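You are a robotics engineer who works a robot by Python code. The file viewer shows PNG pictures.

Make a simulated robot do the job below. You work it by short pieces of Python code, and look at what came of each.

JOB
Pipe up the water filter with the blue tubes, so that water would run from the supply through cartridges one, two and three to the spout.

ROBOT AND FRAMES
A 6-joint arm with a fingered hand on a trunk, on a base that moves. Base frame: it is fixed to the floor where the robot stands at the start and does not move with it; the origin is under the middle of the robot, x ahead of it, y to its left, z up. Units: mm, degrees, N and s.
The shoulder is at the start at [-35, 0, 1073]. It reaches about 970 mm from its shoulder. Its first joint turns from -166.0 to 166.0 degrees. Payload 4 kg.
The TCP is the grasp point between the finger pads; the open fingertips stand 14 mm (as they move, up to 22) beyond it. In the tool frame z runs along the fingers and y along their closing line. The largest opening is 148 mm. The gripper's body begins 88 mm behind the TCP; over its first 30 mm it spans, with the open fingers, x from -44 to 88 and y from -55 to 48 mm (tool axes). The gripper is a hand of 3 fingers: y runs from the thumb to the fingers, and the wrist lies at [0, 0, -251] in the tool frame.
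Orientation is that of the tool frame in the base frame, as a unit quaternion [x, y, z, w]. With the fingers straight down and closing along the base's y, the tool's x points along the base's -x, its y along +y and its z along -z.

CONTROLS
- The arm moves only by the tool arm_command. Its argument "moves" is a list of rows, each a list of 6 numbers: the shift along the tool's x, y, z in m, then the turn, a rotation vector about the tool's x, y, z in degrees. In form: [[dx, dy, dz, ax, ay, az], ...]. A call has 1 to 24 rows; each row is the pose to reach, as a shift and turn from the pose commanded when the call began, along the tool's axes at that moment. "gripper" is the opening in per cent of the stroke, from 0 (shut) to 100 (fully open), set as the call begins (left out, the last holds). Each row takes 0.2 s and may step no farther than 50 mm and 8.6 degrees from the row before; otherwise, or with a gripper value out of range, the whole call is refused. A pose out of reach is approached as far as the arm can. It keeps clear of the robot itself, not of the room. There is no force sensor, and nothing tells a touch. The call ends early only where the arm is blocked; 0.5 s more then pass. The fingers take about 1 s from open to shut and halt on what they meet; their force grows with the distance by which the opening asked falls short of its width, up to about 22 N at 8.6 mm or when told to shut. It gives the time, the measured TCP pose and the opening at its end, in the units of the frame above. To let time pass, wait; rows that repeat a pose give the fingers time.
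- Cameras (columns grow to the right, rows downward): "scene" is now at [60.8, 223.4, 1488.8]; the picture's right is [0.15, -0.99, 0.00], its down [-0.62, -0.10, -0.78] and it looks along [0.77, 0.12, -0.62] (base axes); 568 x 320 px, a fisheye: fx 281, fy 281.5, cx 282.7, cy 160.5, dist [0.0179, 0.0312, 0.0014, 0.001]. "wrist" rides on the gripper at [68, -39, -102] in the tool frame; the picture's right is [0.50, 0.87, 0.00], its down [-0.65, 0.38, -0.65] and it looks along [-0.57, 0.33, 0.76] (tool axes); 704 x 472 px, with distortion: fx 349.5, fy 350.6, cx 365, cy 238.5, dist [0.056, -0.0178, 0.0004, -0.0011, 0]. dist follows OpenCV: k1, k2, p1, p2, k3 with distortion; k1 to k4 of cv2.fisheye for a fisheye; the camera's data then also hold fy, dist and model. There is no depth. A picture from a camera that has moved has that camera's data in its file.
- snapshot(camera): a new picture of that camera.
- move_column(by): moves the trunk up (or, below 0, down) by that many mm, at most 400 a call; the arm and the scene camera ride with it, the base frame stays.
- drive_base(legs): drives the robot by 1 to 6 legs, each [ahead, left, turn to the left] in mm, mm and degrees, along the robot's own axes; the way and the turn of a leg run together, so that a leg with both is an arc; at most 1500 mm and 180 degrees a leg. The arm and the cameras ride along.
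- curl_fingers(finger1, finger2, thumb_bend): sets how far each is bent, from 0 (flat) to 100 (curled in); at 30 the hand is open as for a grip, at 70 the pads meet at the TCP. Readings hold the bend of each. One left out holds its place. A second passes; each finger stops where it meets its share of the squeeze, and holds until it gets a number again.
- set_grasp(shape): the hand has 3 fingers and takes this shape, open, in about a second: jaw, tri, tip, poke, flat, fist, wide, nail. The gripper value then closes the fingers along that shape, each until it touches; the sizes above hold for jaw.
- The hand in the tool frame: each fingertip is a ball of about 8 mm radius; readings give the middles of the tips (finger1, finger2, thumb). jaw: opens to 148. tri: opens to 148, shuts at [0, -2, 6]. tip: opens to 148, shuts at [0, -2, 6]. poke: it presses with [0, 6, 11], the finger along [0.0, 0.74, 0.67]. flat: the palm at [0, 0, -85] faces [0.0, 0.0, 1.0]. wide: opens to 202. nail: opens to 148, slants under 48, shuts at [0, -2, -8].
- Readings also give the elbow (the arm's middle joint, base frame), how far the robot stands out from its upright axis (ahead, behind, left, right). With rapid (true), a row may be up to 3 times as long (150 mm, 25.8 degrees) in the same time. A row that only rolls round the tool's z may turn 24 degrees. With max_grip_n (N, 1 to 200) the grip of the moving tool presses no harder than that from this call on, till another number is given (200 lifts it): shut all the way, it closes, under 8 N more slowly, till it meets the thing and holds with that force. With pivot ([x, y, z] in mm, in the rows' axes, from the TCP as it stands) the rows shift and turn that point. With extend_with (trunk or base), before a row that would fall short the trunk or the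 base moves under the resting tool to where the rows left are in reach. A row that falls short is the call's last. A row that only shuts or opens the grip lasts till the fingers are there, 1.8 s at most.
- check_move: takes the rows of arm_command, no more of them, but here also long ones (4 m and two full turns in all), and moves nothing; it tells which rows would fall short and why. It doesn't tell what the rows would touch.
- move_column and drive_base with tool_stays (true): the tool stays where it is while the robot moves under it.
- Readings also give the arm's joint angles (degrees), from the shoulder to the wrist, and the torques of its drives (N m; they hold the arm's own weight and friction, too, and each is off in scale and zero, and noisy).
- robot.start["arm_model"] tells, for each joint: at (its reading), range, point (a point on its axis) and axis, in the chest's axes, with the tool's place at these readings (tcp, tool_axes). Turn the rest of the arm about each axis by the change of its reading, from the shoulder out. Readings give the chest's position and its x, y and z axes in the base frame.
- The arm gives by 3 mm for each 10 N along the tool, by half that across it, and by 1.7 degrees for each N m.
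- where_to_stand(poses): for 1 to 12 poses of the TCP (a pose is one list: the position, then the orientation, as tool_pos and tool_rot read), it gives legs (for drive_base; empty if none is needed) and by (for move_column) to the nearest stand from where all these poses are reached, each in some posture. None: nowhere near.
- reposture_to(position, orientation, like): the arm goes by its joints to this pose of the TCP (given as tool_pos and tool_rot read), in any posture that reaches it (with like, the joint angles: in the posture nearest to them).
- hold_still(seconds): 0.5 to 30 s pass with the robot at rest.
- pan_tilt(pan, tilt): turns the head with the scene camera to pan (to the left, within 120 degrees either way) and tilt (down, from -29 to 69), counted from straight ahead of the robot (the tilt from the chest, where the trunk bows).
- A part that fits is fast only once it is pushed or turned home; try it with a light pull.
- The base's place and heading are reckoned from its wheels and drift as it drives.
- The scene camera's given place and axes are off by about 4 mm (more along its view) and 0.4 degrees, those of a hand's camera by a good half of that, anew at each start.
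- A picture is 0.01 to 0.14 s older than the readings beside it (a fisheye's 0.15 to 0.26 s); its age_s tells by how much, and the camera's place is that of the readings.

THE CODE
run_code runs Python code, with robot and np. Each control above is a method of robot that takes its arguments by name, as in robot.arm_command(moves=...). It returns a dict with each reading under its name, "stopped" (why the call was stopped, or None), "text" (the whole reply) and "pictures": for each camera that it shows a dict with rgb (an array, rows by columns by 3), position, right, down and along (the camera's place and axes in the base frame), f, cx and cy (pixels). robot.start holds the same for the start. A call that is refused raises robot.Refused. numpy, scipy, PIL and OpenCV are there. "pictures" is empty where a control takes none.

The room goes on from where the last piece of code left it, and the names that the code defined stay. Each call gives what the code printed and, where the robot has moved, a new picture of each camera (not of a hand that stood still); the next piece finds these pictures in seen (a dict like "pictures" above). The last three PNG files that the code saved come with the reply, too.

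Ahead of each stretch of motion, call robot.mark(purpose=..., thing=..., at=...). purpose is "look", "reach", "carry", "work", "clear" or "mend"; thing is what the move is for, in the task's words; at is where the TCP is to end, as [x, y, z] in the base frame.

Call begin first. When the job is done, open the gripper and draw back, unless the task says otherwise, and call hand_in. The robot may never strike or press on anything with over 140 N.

Request:
begin()

```text
The code runs in /workdir/runs/start0.
clock: 0.0
tool_pos: [327.3, 111.9, 1328.6]
tool_rot: [0.0, 1.0, 0.001, 0.0]
opening: 147.8
shape: jaw
bend: [30.0, 30.0, 30.0]
fingertips: [[71.0, 41.6, 6.3], [-71.3, 41.1, 5.4], [0.1, -81.9, 5.6]]
joint angles: [-22.5, -6.0, 0.0, 70.1, -3.9, 106.8, -68.9]
joint torques: [-0.57, -9.4, -0.12, -6.69, -0.04, 0.07, -0.1]
elbow: [26.5, -2.2, 1446.5]
trunk travel left (down, up): [-225.0, 92.0]
robot x, y, heading: [1.5, -1.7, -0.3]
stands out: [410.0, 302.0, 332.0, 260.0]
chest position: [-64.2, -0.1, 1077.9]
chest axes: [[0.9857, 0.0, -0.1686], [0.0, 1.0, 0.0], [0.1686, 0.0, 0.9857]]
head pan, tilt: [8.9, 38.6]
at 0 s; pictures: scene, wrist
```

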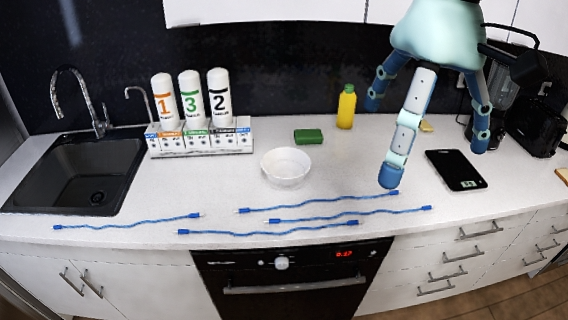

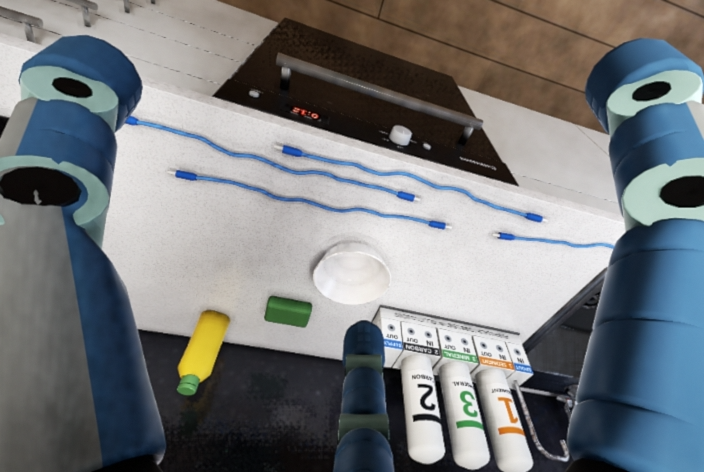

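```python
import numpy as np, cv2, json
from PIL import Image
s=robot.start
for k,v in s.items():
    if k not in('pictures','text'): print(k,v)
for c,p in s['pictures'].items():
    print(c,{k:v for k,v in p.items() if k!='rgb'})
def crop(p,box,sc,name):
    im=Image.fromarray(p['rgb']).crop(box); im=im.resize((im.width*sc,im.height*sc),Image.BICUBIC); im.save(name)
crop(s['pictures']['scene'],(120,50,290,180),7,'a.png')
crop(s['pictures']['wrist'],(360,280,580,472),6,'b.png')
crop(s['pictures']['scene'],(30,160,450,260),3,'c.png')
```

```text
stopped None
clock 0.0
tool_pos [327.3, 111.9, 1328.6]
tool_rot [0.0, 1.0, 0.001, 0.0]
opening 147.8
shape jaw
bend [30.0, 30.0, 30.0]
fingertips [[71.0, 41.6, 6.3], [-71.3, 41.1, 5.4], [0.1, -81.9, 5.6]]
joint angles [-22.5, -6.0, 0.0, 70.1, -3.9, 106.8, -68.9]
joint torques [-0.57, -9.4, -0.12, -6.69, -0.04, 0.07, -0.1]
elbow [26.5, -2.2, 1446.5]
trunk travel left (down, up) [-225.0, 92.0]
robot x, y, heading [1.5, -1.7, -0.3]
stands out [410.0, 302.0, 332.0, 260.0]
chest position [-64.2, -0.1, 1077.9]
chest axes [[0.9857, 0.0, -0.1686], [0.0, 1.0, 0.0], [0.1686, 0.0, 0.9857]]
head pan, tilt [8.9, 38.6]
arm_model {'at': [-22.51, -6.0, 0.0, 70.14, -3.88, 106.81, -68.9], 'range': [[-164.0, 164.0], [-84.0, 118.0], [0.0, 0.0], [2.0, 147.0], [-164.0, 164.0], [-115.0, 115.0], [-172.0, 172.0]], 'point': [[30.0, 0.0, -167.5], [30.0, 0.0, 0.0], [19.2, -4.5, 111.7], [28.8, -0.5, 376.3], [105.4, 31.3, 458.8], [300.8, 112.2, 561.3], [312.6, 112.2, 492.3]], 'axis': [[0.0, 0.0, -1.0], [-0.3829, 0.9238, 0.0], [0.0, 0.0, 0.0], [-0.3829, 0.9238, 0.0], [0.8313, 0.3446, 0.4361], [-0.3548, 0.933, -0.0609], [0.1691, 0.0, -0.9856]], 'slides': [False, False, False, False, False, False, False], 'tcp': [343.2, 112.2, 314.2], 'tool_axes': [[-0.9856, 0.0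, -0.1691], [0.0, 1.0, 0.0], [0.1691, 0.0, -0.9856]]}
scene {'position': array([  60.8,  223.4, 1488.8]), 'right': array([ 0.154 , -0.9881,  0.    ]), 'down': array([-0.6163, -0.0961, -0.7816]), 'along': array([ 0.7723,  0.1204, -0.6238]), 'f': 281.0, 'cx': 282.7, 'cy': 160.5, 'fy': 281.5, 'dist': array([0.0179, 0.0312, 0.0014, 0.001 ]), 'model': 'fisheye', 'age_s': 0.21}
wrist {'position': array([ 259. ,   71.9, 1432.3]), 'right': array([-5.019e-01,  8.649e-01, -1.000e-04]), 'down': array([0.6538, 0.3794, 0.6546]), 'along': array([ 0.5662,  0.3285, -0.756 ]), 'f': 349.5, 'cx': 365.0, 'cy': 238.5, 'fy': 350.6, 'dist': array([ 0.056 , -0.0178,  0.0004, -0.0011,  0.    ]), 'model': 'radial', 'age_s': 0.044}
at 0 s; pictures: a.png, b.png, c.png
```

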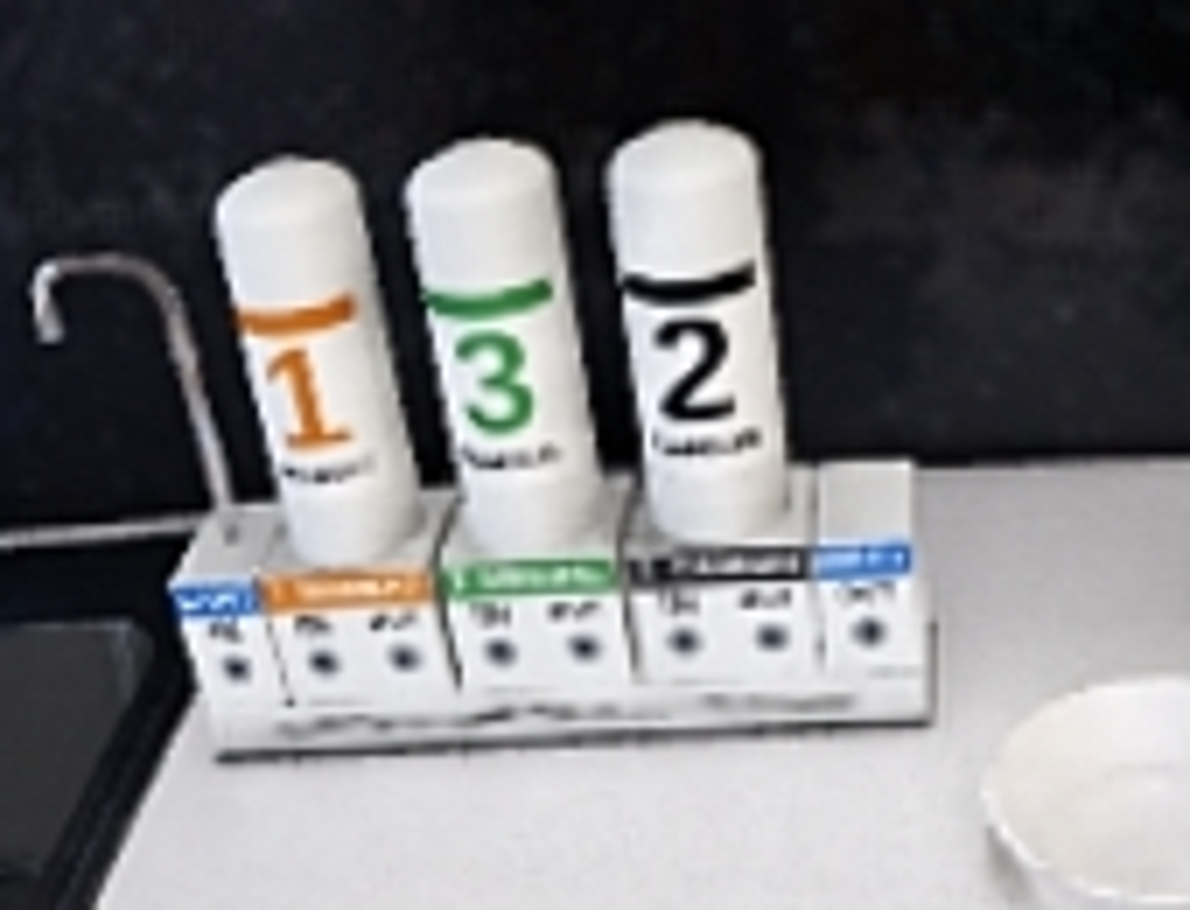

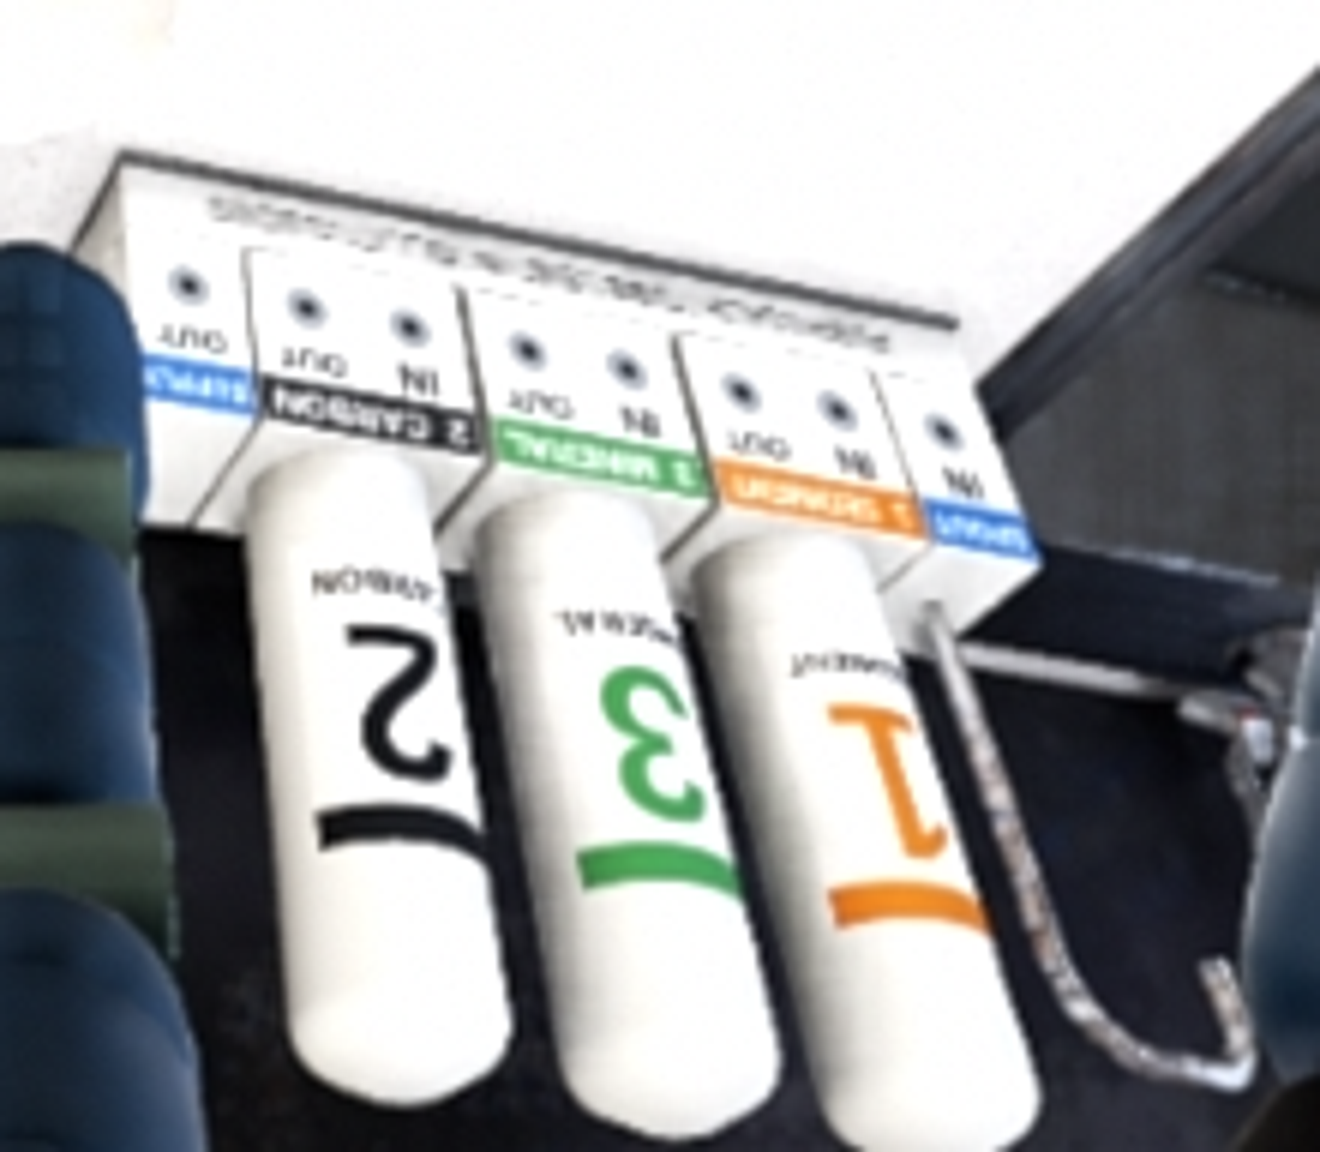

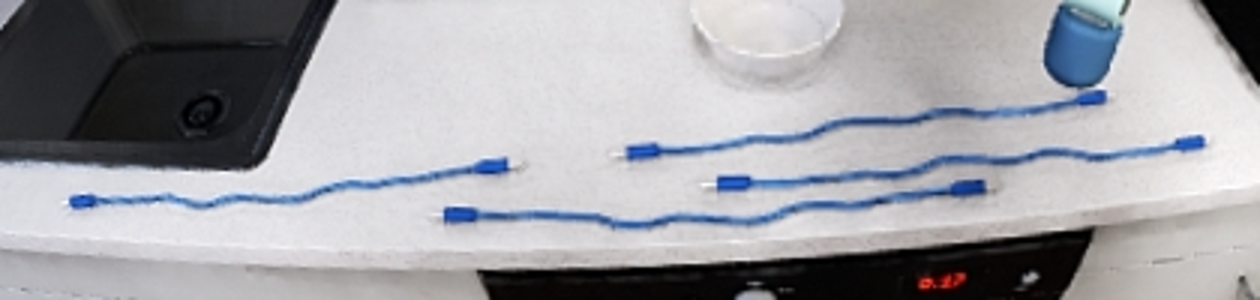

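```python
from scipy.spatial.transform import Rotation as Rot
from scipy.optimize import least_squares
np.set_printoptions(precision=1,suppress=True,linewidth=160)
def Kof(p): return np.array([[p['f'],0,p['cx']],[0,p['fy'],p['cy']],[0,0,1.]])
def Rof(p): return np.array([p['right'],p['down'],p['along']]).T
def ray(p,uv):
    uv=np.array(uv,float).reshape(-1,1,2)
    if p['model']=='fisheye': n=cv2.fisheye.undistortPoints(uv,Kof(p),np.array(p['dist']))
    else: n=cv2.undistortPoints(uv,Kof(p),np.array(p['dist']))
    n=n.reshape(-1,2); d=np.c_[n,np.ones(len(n))]@Rof(p).T
    d/=np.linalg.norm(d,axis=1)[:,None]
    return d[0] if len(d)==1 else d
def proj(p,X):
    X=np.array(X,float).reshape(-1,3); c=(X-p['position'])@Rof(p)
    if p['model']=='fisheye': u,_=cv2.fisheye.projectPoints(c.reshape(-1,1,3),np.zeros(3),np.zeros(3),Kof(p),np.array(p['dist']))
    else: u,_=cv2.projectPoints(c.reshape(-1,1,3),np.zeros(3),np.zeros(3),Kof(p),np.array(p['dist']))
    u=u.reshape(-1,2); return u[0] if len(u)==1 else u
def tri(obs):
    A=np.zeros((3,3));b=np.zeros(3)
    for p,uv in obs:
        d=ray(p,uv);M=np.eye(3)-np.outer(d,d);A+=M;b+=M@p['position']
    X=np.linalg.solve(A,b)
    return X,[np.round(proj(p,X)-uv,1) for p,uv in obs]
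def onz(p,uv,z):
    d=ray(p,uv); return p['position']+d*(z-p['position'][2])/d[2]
S0=s['pictures']['scene'];W0=s['pictures']['wrist']
sp=[(236,668),(324,662),(405,657),(501,651),(584,646),(685,640),(771,636),(870,631)]
wp=[(943,431),(838,410),(741,391),(627,369),(528,350),(409,327),(307,307),(188,285)]
names=['spoutIN','1IN','1OUT','3IN','3OUT','2IN','2OUT','supOUT']
for n,a,b in zip(names,sp,wp):
    a=np.array([120+(a[0]+.5)/7-.5,50+(a[1]+.5)/7-.5]);b=np.array([360+(b[0]+.5)/6-.5,280+(b[1]+.5)/6-.5])
    print(n,*tri([(S0,a),(W0,b)]))
def blobs(p,thr=60):
    im=p['rgb'].astype(int); m=((im[...,2]-im[...,0])>thr).astype(np.uint8)
    return m
crop(W0,(110,100,370,230),5,'a.png');crop(W0,(380,170,630,270),5,'b.png')
im=Image.fromarray(W0['rgb']).crop((370,295,530,345)).rotate(180).resize((1440,450),Image.LANCZOS);im.save('c.png')
```

```text
spoutIN [762.9 811.5 936.6] [array([-0.1, -0.3]), array([-0.1, -0.5])]
1IN [773.  761.7 937.5] [array([-0.1, -0.2]), array([-0.1, -0.4])]
1OUT [783.8 718.4 937. ] [array([-0.1, -0.2]), array([-0. , -0.4])]
3IN [796.5 668.3 936.4] [array([-0.1, -0.2]), array([-0. , -0.3])]
3OUT [808.3 626.5 935. ] [array([-0. , -0.1]), array([-0. , -0.3])]
2IN [821.  575.6 934.5] [array([-0. , -0.1]), array([-0. , -0.2])]
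2OUT [832.2 533.1 933.3] [array([-0. , -0.1]), array([-0. , -0.2])]
supOUT [845.9 484.8 931.7] [array([-0. , -0.1]), array([-0. , -0.1])]
at 0 s; pictures: a.png, b.png, c.png
```

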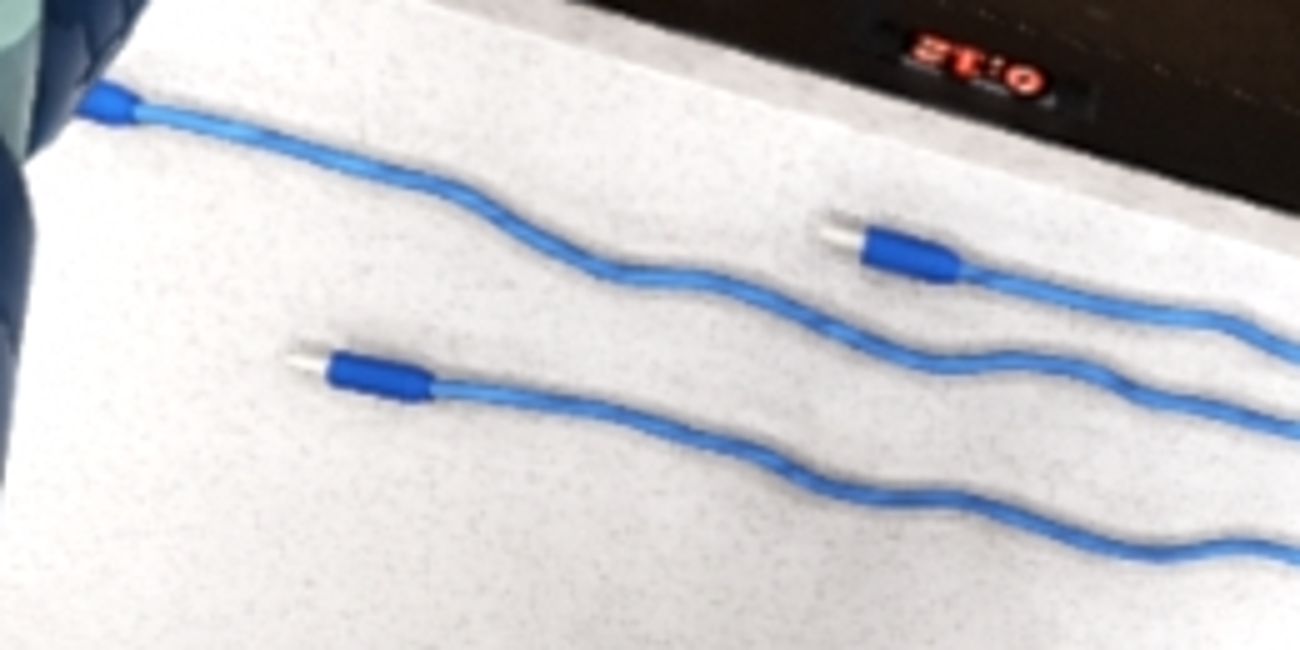

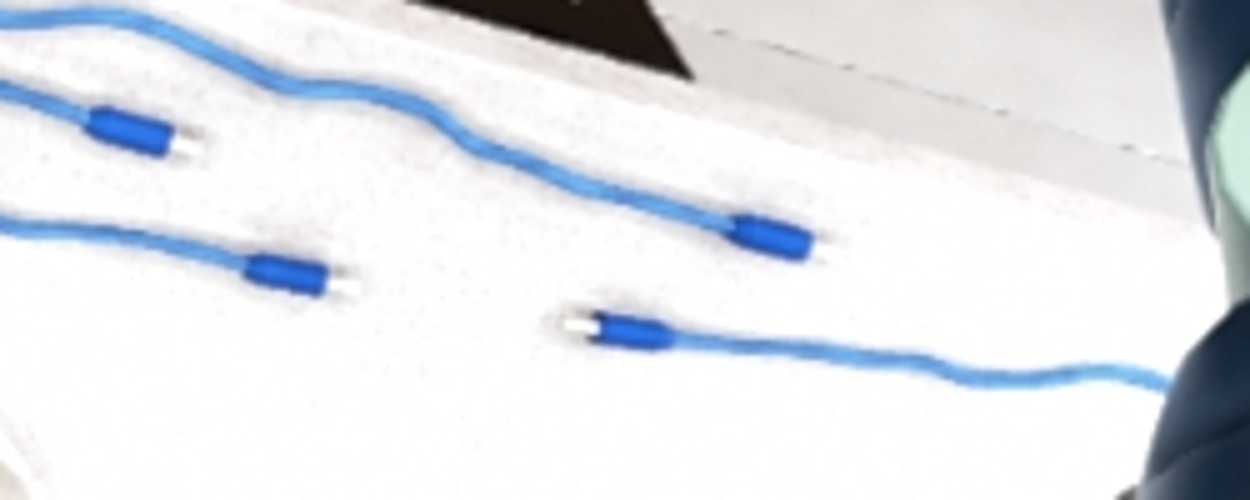

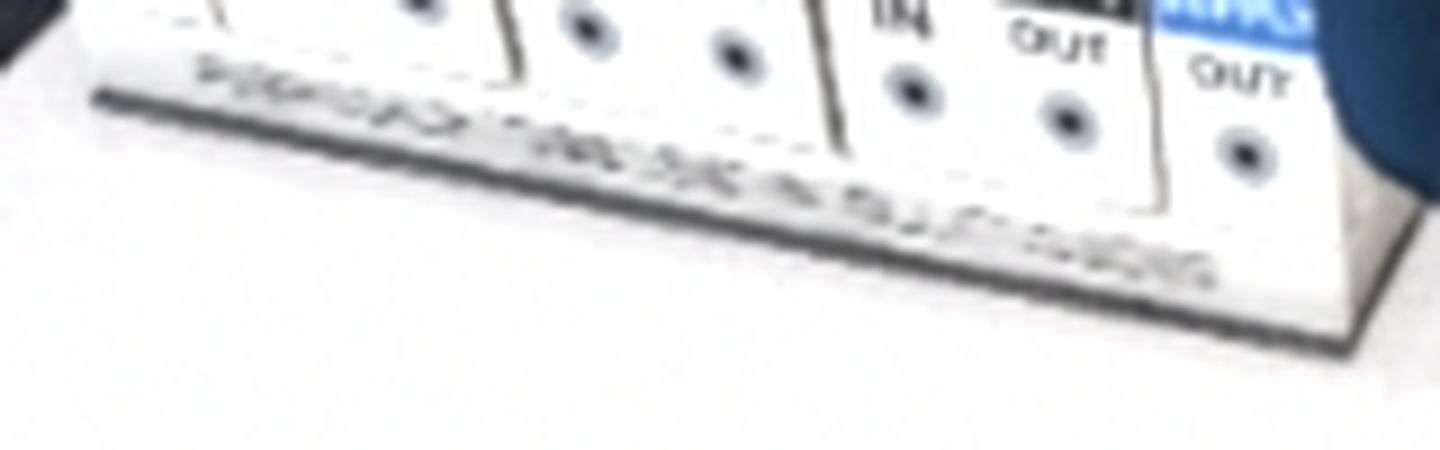

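```python
def C(box,sc): return lambda x,y: np.array([box[0]+(x+.5)/sc-.5,box[1]+(y+.5)/sc-.5])
cS=C((30,160),3);cA=C((110,100),5);cB=C((380,170),5)
E={'A_r':(cS(1091,98),cA(378,376)),'A_l':(cS(643,152),cB(287,275)),'B_l':(cS(734,183),cB(130,132)),'C_r':(cS(967,188),cA(910,256)),'C_l':(cS(460,215),cB(770,238)),'D_r':(cS(491,167),cB(632,332)),'B_r':(cS(1188,144),cA(100,101))}
for n,(a,b) in E.items(): print(n,*tri([(S0,a),(W0,b)]))
cs=C((120,50),7);cw=C((360,280),6)
F={'baseL':((217,759),(956,323)),'baseR':((932,720),(122,155)),'top 1/3':((434,567),(708,509)),'top 3/2':((621,553),(484,457)),'bot 1/3':((461,693),(676,338)),'bot 3/2':((638,681),(459,287)),'topL':((170,590),(1040,565)),
'cap2':((688,135),(405,1085)),'num2':((700,372),(400,705))}
for n,(a,b) in F.items(): print(n,*tri([(S0,cs(*a)),(W0,cw(*b))]))
print('bowl',tri([(S0,(286,163)),(W0,(352,277))]))
print(robot.start['text'] if 'text' in robot.start else '')
```

```text
A_r [716.8 -39.9 868.4] [array([0.8, 0.9]), array([1.1, 2.1])]
A_l [562.  412.5 890.2] [array([-0., -0.]), array([-0. , -0.1])]
B_l [537.1 320.3 891.8] [array([0.1, 0.2]), array([0.1, 0.4])]
C_r [564.1 105.8 885. ] [array([0.6, 0.8]), array([0.6, 1.6])]
C_l [452.7 556.7 895.3] [array([-0. , -0.1]), array([-0. , -0.2])]
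D_r [516.5 551.9 889.4] [array([0. , 0.1]), array([0. , 0.1])]
B_r [ 640.4 -129.3  889.5] [array([0.7, 0.5]), array([1.3, 1.7])]
baseL [755.7 838.7 878.6] [array([-0.1, -0.3]), array([-0.1, -0.4])]
baseR [846.5 456.  878.1] [array([-0., -0.]), array([ 0., -0.])]
top 1/3 [798.7 697.4 986.1] [array([-0.2, -0.8]), array([-0.1, -1.3])]
top 3/2 [819.2 601.8 985.3] [array([-0., -0.]), array([-0. , -0.1])]
bot 1/3 [786.8 691.9 916.9] [array([-0.2, -0.7]), array([-0.1, -1.1])]
bot 3/2 [819.2 605.1 906.7] [array([0. , 0.1]), array([0., 0.])]
topL [755.9 832.3 990.8] [array([-0.2, -0.9]), array([-0.2, -1.4])]
cap2 [ 852.1  552.1 1194.3] [array([-0. , -0.9]), array([ 0., -2.])]
num2 [ 827.1  549.8 1087.2] [array([-0.1, -1. ]), array([-0. , -1.8])]
bowl (array([738.1, 318.5, 933.1]), [array([-0.,  0.]), array([ 0., -0.])])
clock: 0.0
tool_pos: [327.3, 111.9, 1328.6]
tool_rot: [0.0, 1.0, 0.001, 0.0]
opening: 147.8
shape: jaw
bend: [30.0, 30.0, 30.0]
fingertips: [[71.0, 41.6, 6.3], [-71.3, 41.1, 5.4], [0.1, -81.9, 5.6]]
joint angles: [-22.5, -6.0, 0.0, 70.1, -3.9, 106.8, -68.9]
joint torques: [-0.57, -9.4, -0.12, -6.69, -0.04, 0.07, -0.1]
elbow: [26.5, -2.2, 1446.5]
trunk travel left (down, up): [-225.0, 92.0]
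robot x, y, heading: [1.5, -1.7, -0.3]
stands out: [410.0, 302.0, 332.0, 260.0]
chest position: [-64.2, -0.1, 1077.9]
chest axes: [[0.9857, 0.0, -0.1686], [0.0, 1.0, 0.0], [0.1686, 0.0, 0.9857]]
head pan, tilt: [8.9, 38.6]
at 0 s; pictures: none, as the robot has not moved
```

```python
def topmap(p,z,ur,vr,head,res=1.0,grid=100,name=None):
    n=np.array([np.cos(np.radians(head)),np.sin(np.radians(head)),0]);l=np.array([-n[1],n[0],0])
    us=np.arange(ur[1],ur[0],-res);vs=np.arange(vr[1],vr[0],-res)
    U,V=np.meshgrid(us,vs,indexing='ij')
    X=U[...,None]*n+V[...,None]*l+np.array([0,0,z])
    uv=proj(p,X.reshape(-1,3)).reshape(len(us),len(vs),2).astype(np.float32)
    front=((X-p['position'])@p['along'])>1
    im=cv2.remap(p['rgb'],uv[...,0],uv[...,1],cv2.INTER_CUBIC);im[~front]=0
    im=np.ascontiguousarray(im)
    if grid:
        for u in np.arange(np.ceil(ur[0]/grid)*grid,ur[1],grid):
            r=int(round((ur[1]-u)/res));cv2.line(im,(0,r),(im.shape[1],r),(255,120,0),1);cv2.putText(im,str(int(u)),(2,r-2),0,0.45,(255,0,0),1)
        for v in np.arange(np.ceil(vr[0]/grid)*grid,vr[1],grid):
            c=int(round((vr[1]-v)/res));cv2.line(im,(c,0),(c,im.shape[0]),(255,120,0),1);cv2.putText(im,str(int(v)),(c+2,12),0,0.45,(255,0,0),1)
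    if name: Image.fromarray(im).save(name)
    return im
topmap(S0,885,(420,1200),(-400,1050),13,name='a.png');topmap(W0,885,(420,1200),(-400,1050),13,name='b.png')
crop(S0,(350,0,568,200),5,'c.png')
```

```text
at 0 s; pictures: a.png, b.png, c.png
```

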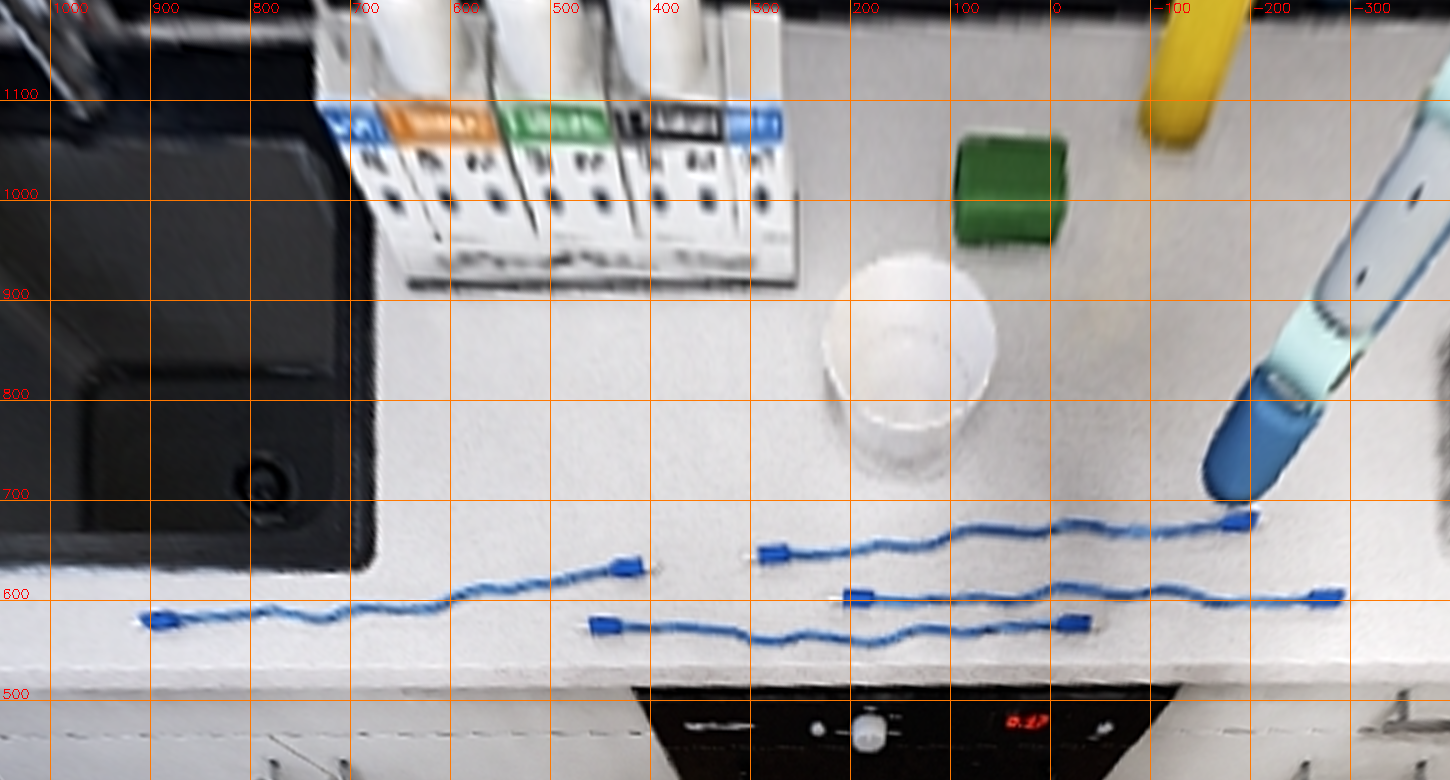

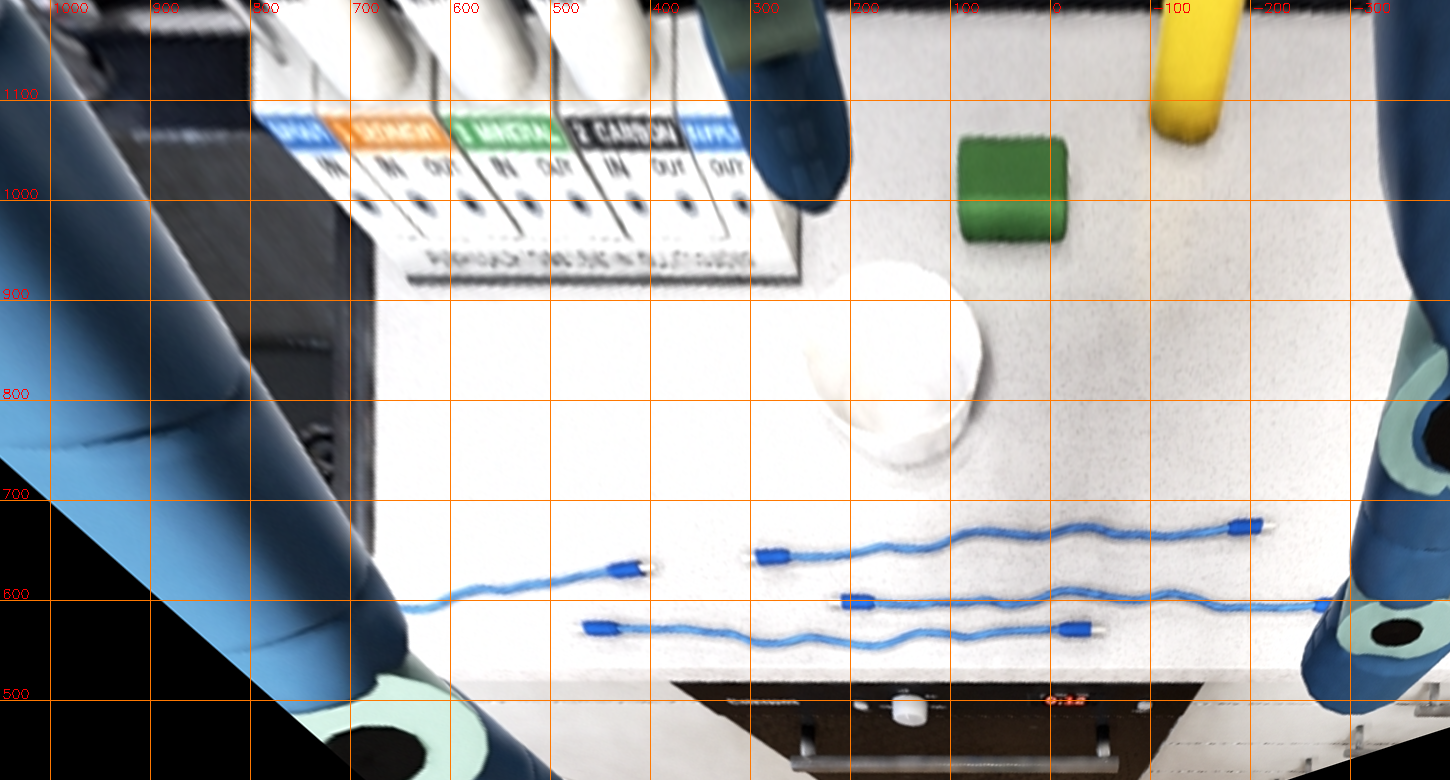

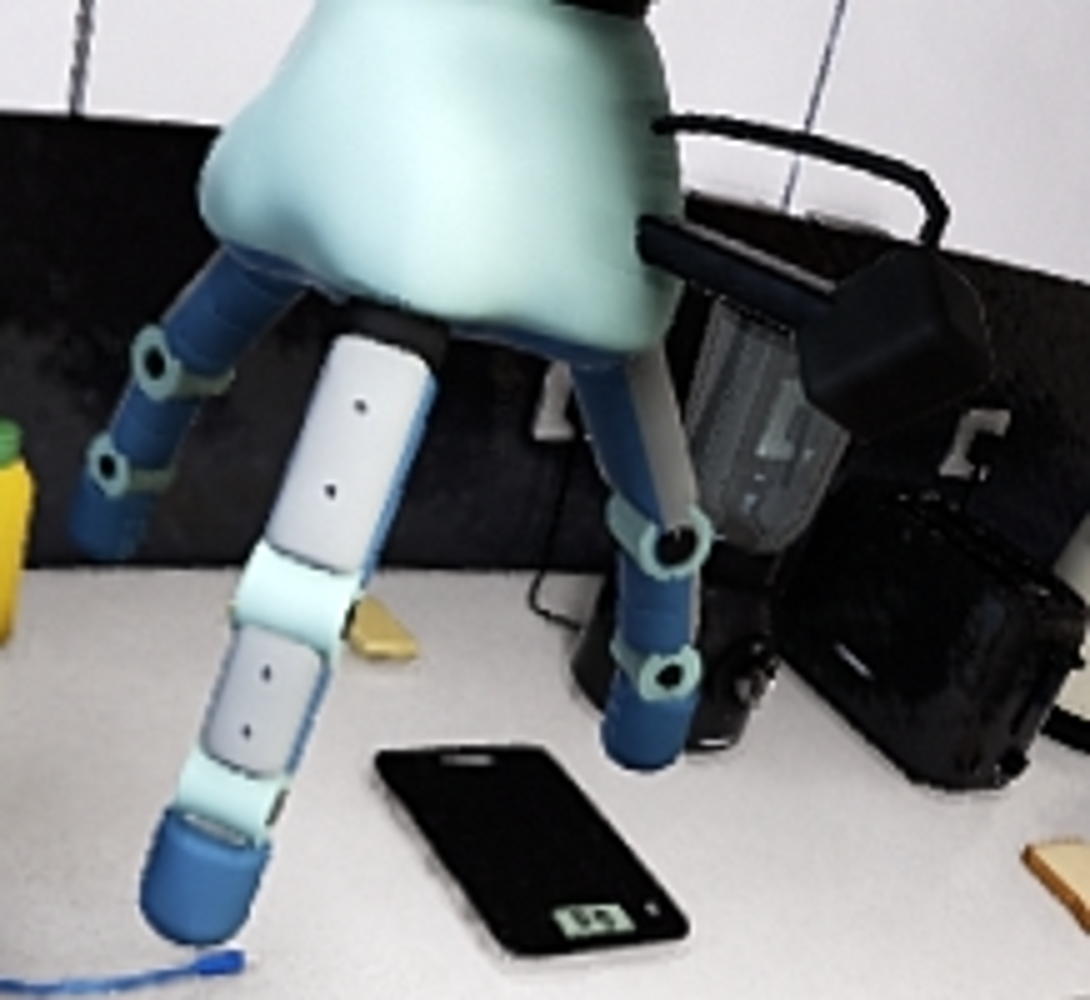

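```python
AM=s['arm_model']
def fk(q,chest_p,chest_ax):
    R=np.eye(3);t=np.zeros(3);pts=[]
    for i in range(7):
        ax=np.array(AM['axis'][i]);p=np.array(AM['point'][i]);pts.append(R@p+t)
        Ri=Rot.from_rotvec(ax*np.radians(q[i]-AM['at'][i])).as_matrix()
        t=t+R@(p-Ri@p);R=R@Ri
    Cx=np.array(chest_ax).T
    return Cx@(R@np.array(AM['tcp'])+t)+chest_p, Cx@R@np.array(AM['tool_axes']).T,[Cx@p+chest_p for p in pts]
print(fk(s['joint angles'],np.array(s['chest position']),s['chest axes'])[:2])
lo=np.array(AM['range'])[:,0];hi=np.array(AM['range'])[:,1];idx=[0,1,3,4,5,6]
def ik(P,R,q0,cp,ca):
    def f(x):
        q=np.zeros(7);q[idx]=x;p,r,_=fk(q,cp,ca)
        return np.r_[p-P,300*Rot.from_matrix(r@R.T).as_rotvec()]
    r=least_squares(f,np.clip(np.array(q0,float)[idx],lo[idx]+.1,hi[idx]-.1),bounds=(lo[idx],hi[idx]))
    q=np.zeros(7);q[idx]=r.x;return q,np.linalg.norm(r.fun)
HEAD=13.0
def uvz(u,v,z,h=None):
    h=np.radians(HEAD if h is None else h);return np.array([u*np.cos(h)-v*np.sin(h),u*np.sin(h)+v*np.cos(h),z])
def touv(X,h=None):
    h=np.radians(HEAD if h is None else h);X=np.array(X);return np.stack([X[...,0]*np.cos(h)+X[...,1]*np.sin(h),-X[...,0]*np.sin(h)+X[...,1]*np.cos(h),X[...,2]],-1)
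def Rgrip(head,tilt):
    # plug points along base heading 'head'; fingers lean toward it by 'tilt'
    d=np.array([np.cos(np.radians(head)),np.sin(np.radians(head)),0]);t=np.radians(tilt)
    z=d*np.sin(t)+np.array([0,0,-np.cos(t)]);y=np.array([-d[1],d[0],0]);return np.array([np.cross(y,z),y,z]).T
keys={'spout':(890,617,937,0),'sup':(890,283,937,0),'A_l':(645,278,888,92),'B_l':(600,192,888,90),'C_l':(573,448,888,88),'D_r':(632,423,888,-80),'D_l':(580,890,888,92),'C_r':(573,-25,888,-88),'A_r':(678,-195,888,-82),'B_r':(600,-280,888,-90),'tail':(670,-30,888,-100),'tail2':(600,450,888,-180)}
for bu,bv,bh in [(160,300,13),(160,400,13)]:
    print('base',bu,bv)
    Rb=Rot.from_euler('z',bh+0.3,degrees=True).as_matrix()
    cp=uvz(bu,bv,0)+Rb@(np.array(s['chest position'])-[1.5,-1.7,0]);ca=(Rb@np.array(s['chest axes']).T).T
    for k,(u,v,z,h) in keys.items():
        q,e=ik(uvz(u,v,z),Rgrip(13+h,30),[0,40,0,70,0,60,np.clip(-91-h,-170,170)],cp,ca);print(' ',k,q,round(e,1))
poses=[list(uvz(u,v,z))+list(Rot.from_matrix(Rgrip(13+h,30)).as_quat()) for u,v,z,h in [keys[k] for k in('spout','sup','A_l','C_l','D_r')]]
print(robot.where_to_stand(poses=poses))
```

```text
(array([ 327.2,  112. , 1330. ]), array([[-1.,  0.,  0.],
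       [ 0.,  1., -0.],
       [-0., -0., -1.]]))
base 160 300
  spout [-26.7  62.4   0.   25.8 -20.2  57.  -57.2] 0.0
  sup [  2.   41.6   0.   65.8   2.1  33.  -93. ] 0.0
  A_l [   0.4   26.9    0.    95.2    9.5   49.7 -172. ] 157.7
  B_l [   6.7   22.3    0.   105.1    4.1   43.8 -172. ] 185.3
  C_l [ -14.4   18.3    0.   112.1   20.    36.7 -172. ] 93.5
  D_r [-27.   33.    0.   94.4 -38.6  60.4  41.8] 0.0
  D_l [ -45.6   50.2    0.    62.9   22.7   41.5 -152.4] 0.0
  C_r [ 25.2  26.5   0.  107.2 -46.2  32.1  12.6] 0.0
  A_r [ 35.7  49.1   0.   63.  -24.6  41.9 -26.1] 0.0
  B_r [ 44.8  51.2   0.   60.6 -22.1  42.3 -28.8] 0.0
  tail [ 20.9  40.3   0.   78.6 -34.1  51.6  11.3] 0.0
  tail2 [-13.9  42.1   0.   74.2   5.   83.4 102.8] 0.0
base 160 400
  spout [-18.9  49.1   0.   51.9 -18.1  42.4 -61.4] 0.0
  sup [  11.2   43.7    0.    61.9   11.9   35.8 -108.1] 0.0
  A_l [   7.9   29.     0.    92.3    4.9   51.3 -172. ] 192.0
  B_l [  14.5   25.8    0.   101.2   -1.5   44.1 -172. ] 219.4
  C_l [  -6.1   16.7    0.   113.6   13.9   38.6 -172. ] 127.5
  D_r [-16.7  28.1   0.  102.9 -42.8  52.4  37.5] 0.0
  D_l [ -38.7   39.3    0.    83.7   32.    35.5 -168.4] 0.0
  C_r [ 35.1  32.8   0.   96.2 -38.4  30.6  -4.2] 0.0
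  A_r [ 42.4  66.    0.   29.6 -15.8  55.2 -41.8] 0.0
  B_r [ 50.5  75.5   0.   12.1 -13.4  63.  -44.7] 6.9
  tail [ 29.4  47.3   0.   65.5 -30.2  52.7  -1. ] 0.0
  tail2 [-4.4 39.5  0.  79.   1.7 81.7 94.2] 0.0
{'stopped': None, 'text': 'legs: [[150.0, 450.0, 0.0]]\nby: 0.0', 'legs': [[150.0, 450.0, 0.0]], 'by': 0.0, 'pictures': {}}
at 0 s; pictures: scene, wrist
```

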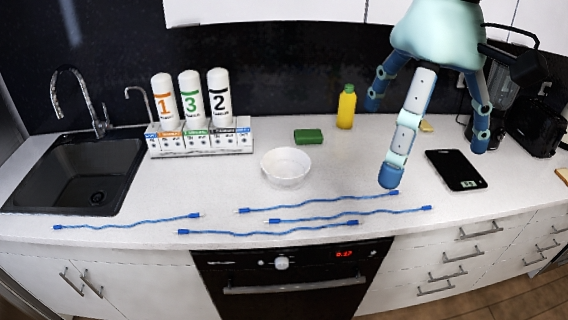

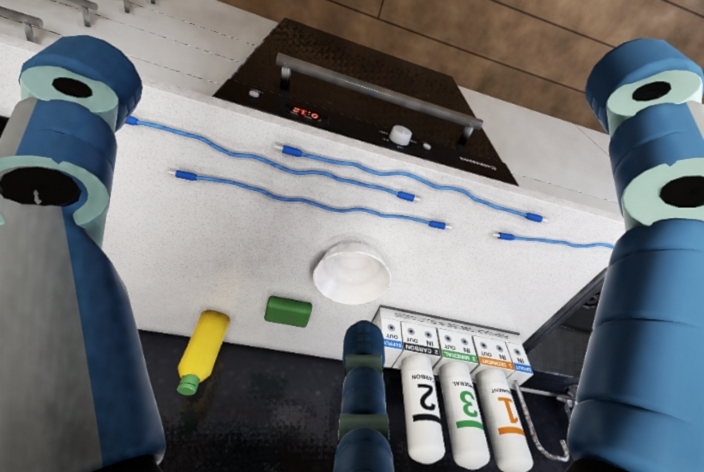

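```python
robot.mark(purpose="look",thing="the counter with the blue tubes, and the floor before it",at=s['tool_pos'])
r=robot.pan_tilt(pan=-15,tilt=57)
print(r['text'])
S1=r['pictures']['scene']; crop(S1,(0,0,568,320),2,'a.png')
```

```text
clock: 1.3
tool_pos: [327.3, 111.9, 1328.6]
tool_rot: [0.0, 1.0, 0.001, 0.0]
opening: 147.8
shape: jaw
bend: [30.0, 30.0, 30.0]
fingertips: [[71.0, 41.6, 6.3], [-71.3, 41.1, 5.4], [0.1, -81.9, 5.6]]
joint angles: [-22.5, -6.0, 0.0, 70.1, -3.9, 106.8, -68.9]
joint torques: [-0.53, -9.5, -0.04, -6.77, -0.03, 0.06, -0.1]
elbow: [26.5, -2.2, 1446.5]
trunk travel left (down, up): [-225.0, 92.0]
robot x, y, heading: [1.5, -1.7, -0.3]
stands out: [409.0, 302.0, 349.0, 260.0]
chest position: [-64.2, -0.1, 1077.9]
chest axes: [[0.9857, 0.0, -0.1686], [0.0, 1.0, 0.0], [0.1686, 0.0, 0.9857]]
head pan, tilt: [-15.1, 56.9]
Traceback (most recent call last):
  File "code6", line 5, in <module>
    S1=r['pictures']['scene']; crop(S1,(0,0,568,320),2,'a.png')
       ~~~~~~~~~~~~~^^^^^^^^^
KeyError: 'scene'
at 1 s; pictures: scene, wrist
```

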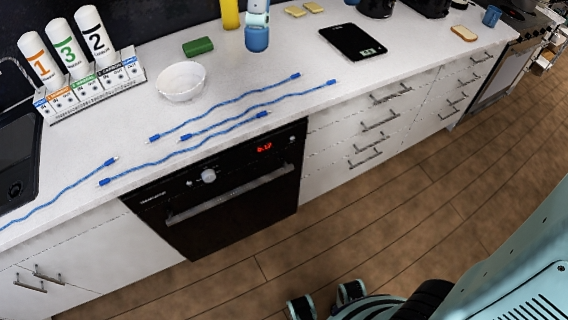

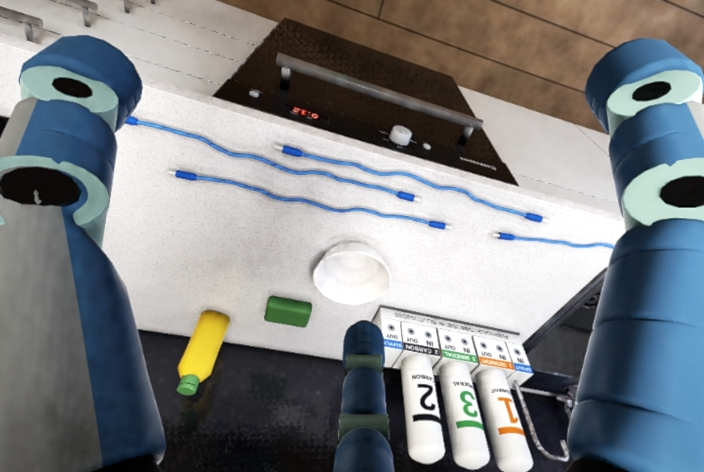

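```python
S1=seen['scene']; crop(S1,(240,200,568,320),4,'a.png')
for uv in [(300,297),(352,281)]:
    for z in (0,100,200): print(uv,z,onz(S1,uv,z))
print('floor line',touv(onz(S1,(195,260),0)),touv(onz(S1,(298,212),0)),touv(onz(S1,(100,308),0)))
print('handle',[touv(tri([(S1,a),(W0,b)])[0]) for a,b in [((168,221),(478,123)),((286,168),(277,57))]])
def Rg(head,tilt,case=120):
    R=Rgrip(head,tilt)
    return R@Rot.from_euler('z',180-case,degrees=True).as_matrix()
print(Rg(0,0).T@[1,0,0])
for bu,bv,bh in [(170,380,13)]:
    Rb=Rot.from_euler('z',bh+0.3,degrees=True).as_matrix()
    cp=uvz(bu,bv,0)+Rb@(np.array(s['chest position'])-[1.5,-1.7,0]);ca=(Rb@np.array(s['chest axes']).T).T
    for k,(u,v,z,h) in keys.items():
        q,e=ik(uvz(u,v,z),Rg(13+h,30),[0,40,0,70,0,60,np.clip(-31-h,-170,170)],cp,ca);print(' ',k,q,round(e,1))
```

```text
(300, 297) 0 [155.6  71.6   0. ]
(300, 297) 100 [147.9  79.8 100. ]
(300, 297) 200 [140.3  88.  200. ]
(352, 281) 0 [ 154.8 -209.4    0. ]
(352, 281) 100 [ 147.2 -182.   100. ]
(352, 281) 200 [ 139.5 -154.6  200. ]
floor line [588.  440.9   0. ] [ 582.7 -185.9    0. ] [ 547.4 1069.1   -0. ]
handle [array([505.7, 352.5, 670.3]), array([523. , -89.8, 626.9])]
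[-0.5  0.9  0. ]
  spout [-20.9  48.6   0.   53.1 -20.   42.3   1.7] 0.0
  sup [  9.5  41.2   0.   66.7  10.8  33.2 -46.2] 0.0
  A_l [  24.8   35.1    0.    89.6   34.    65.6 -166.3] 0.0
  B_l [  34.8   35.9    0.    89.5   31.6   68.9 -172. ] 4.0
  C_l [   8.2   20.7    0.   117.4   46.1   46.  -162.6] 0.0
  D_r [-19.3  27.9   0.  103.7 -42.4  53.3  99.7] 0.0
  D_l [ -40.8   40.1    0.    82.3   30.6   35.  -105.3] 0.0
  C_r [ 33.9  30.5   0.  100.6 -41.3  29.5  60. ] 0.0
  A_r [ 41.7  58.6   0.   44.7 -18.   48.1  21.9] 0.0
  B_r [ 50.   64.9   0.   33.7 -15.3  53.2  19. ] 0.0
  tail [ 28.2  44.2   0.   71.6 -31.7  50.7  62.2] 0.0
  tail2 [ -6.5  38.4   0.   81.2   2.4  80.5 155.9] 0.0
at 1 s; pictures: a.png
```

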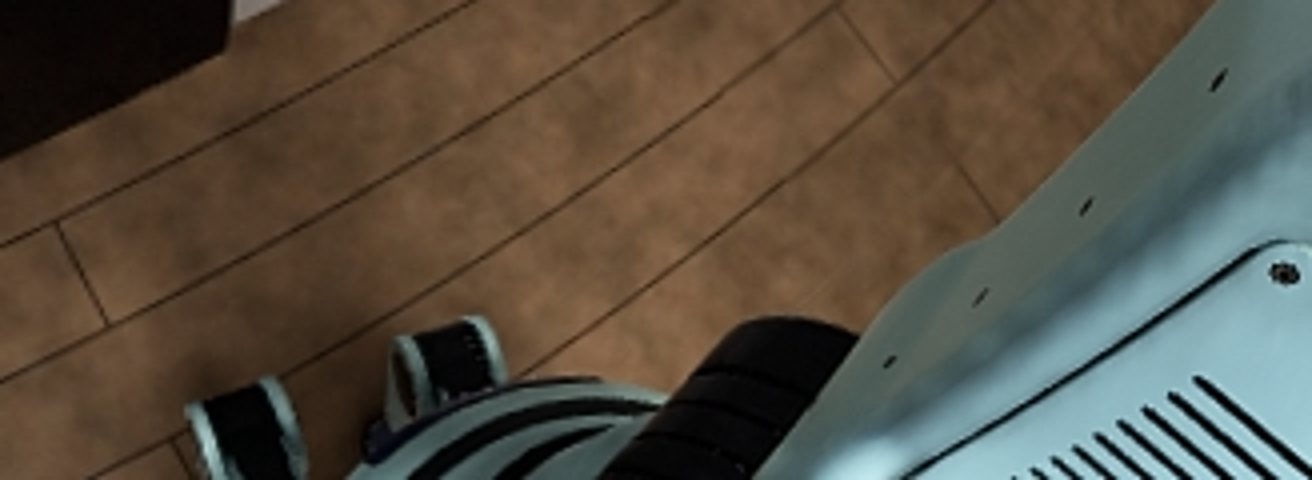

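```python
D=uvz(185,335,0)[:2]-np.array([1.5,-1.7]);turn=13.3
a=np.radians(-0.3+turn/2);leg=np.array([[np.cos(a),np.sin(a)],[-np.sin(a),np.cos(a)]])@D
print(leg)
robot.mark(purpose="reach",thing="the blue tubes in front of the water filter",at=list(uvz(185+326,335+114,1329)))
r=robot.drive_base(legs=[[float(leg[0]),float(leg[1]),turn]])
print(r['text'], touv(np.r_[r['robot x, y, heading'][:2],0]))
```

```text
[143.7 356. ]
clock: 5.0
tool_pos: [396.7, 554.8, 1329.6]
tool_rot: [-0.109, 0.994, -0.001, 0.001]
opening: 147.8
shape: jaw
bend: [30.0, 30.0, 30.0]
fingertips: [[71.0, 41.6, 6.3], [-71.3, 41.1, 5.4], [0.1, -81.9, 5.6]]
joint angles: [-22.5, -6.0, 0.0, 70.1, -3.9, 106.8, -68.9]
joint torques: [-0.28, -9.54, -0.02, -6.46, 0.04, -0.03, -0.12]
elbow: [128.4, 381.7, 1444.5]
trunk travel left (down, up): [-225.0, 92.0]
robot x, y, heading: [103.7, 374.6, 12.4]
stands out: [409.0, 303.0, 348.0, 260.0]
chest position: [38.9, 361.0, 1079.3]
chest axes: [[0.9624, 0.2132, -0.1683], [-0.2162, 0.9763, 0.0004], [0.1644, 0.036, 0.9857]]
head pan, tilt: [-15.1, 56.9] [185.3 341.7   0. ]
at 5 s; pictures: scene, wrist
```

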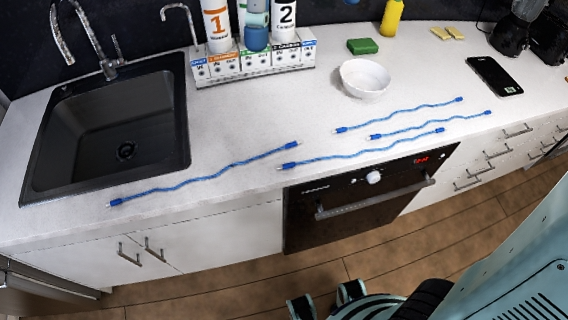

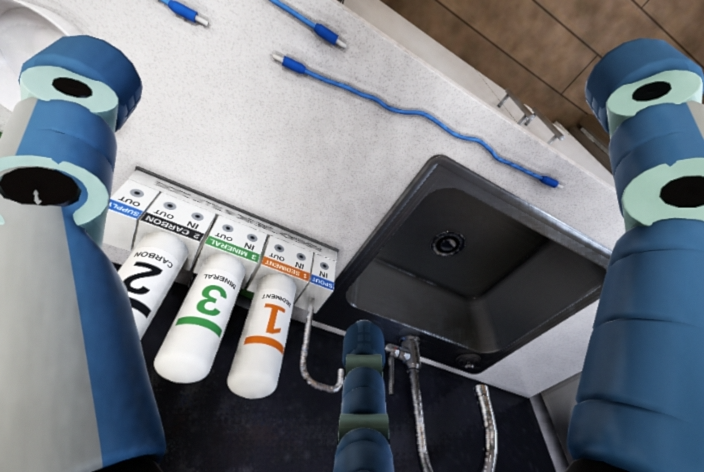

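```python
S2=seen['scene'];W2=seen['wrist'];st=r
crop(W2,(100,160,350,310),6,'a.png');crop(W2,(150,0,370,90),6,'b.png');crop(S2,(180,20,400,180),6,'c.png')
```

```text
at 5 s; pictures: a.png, b.png, c.png
```

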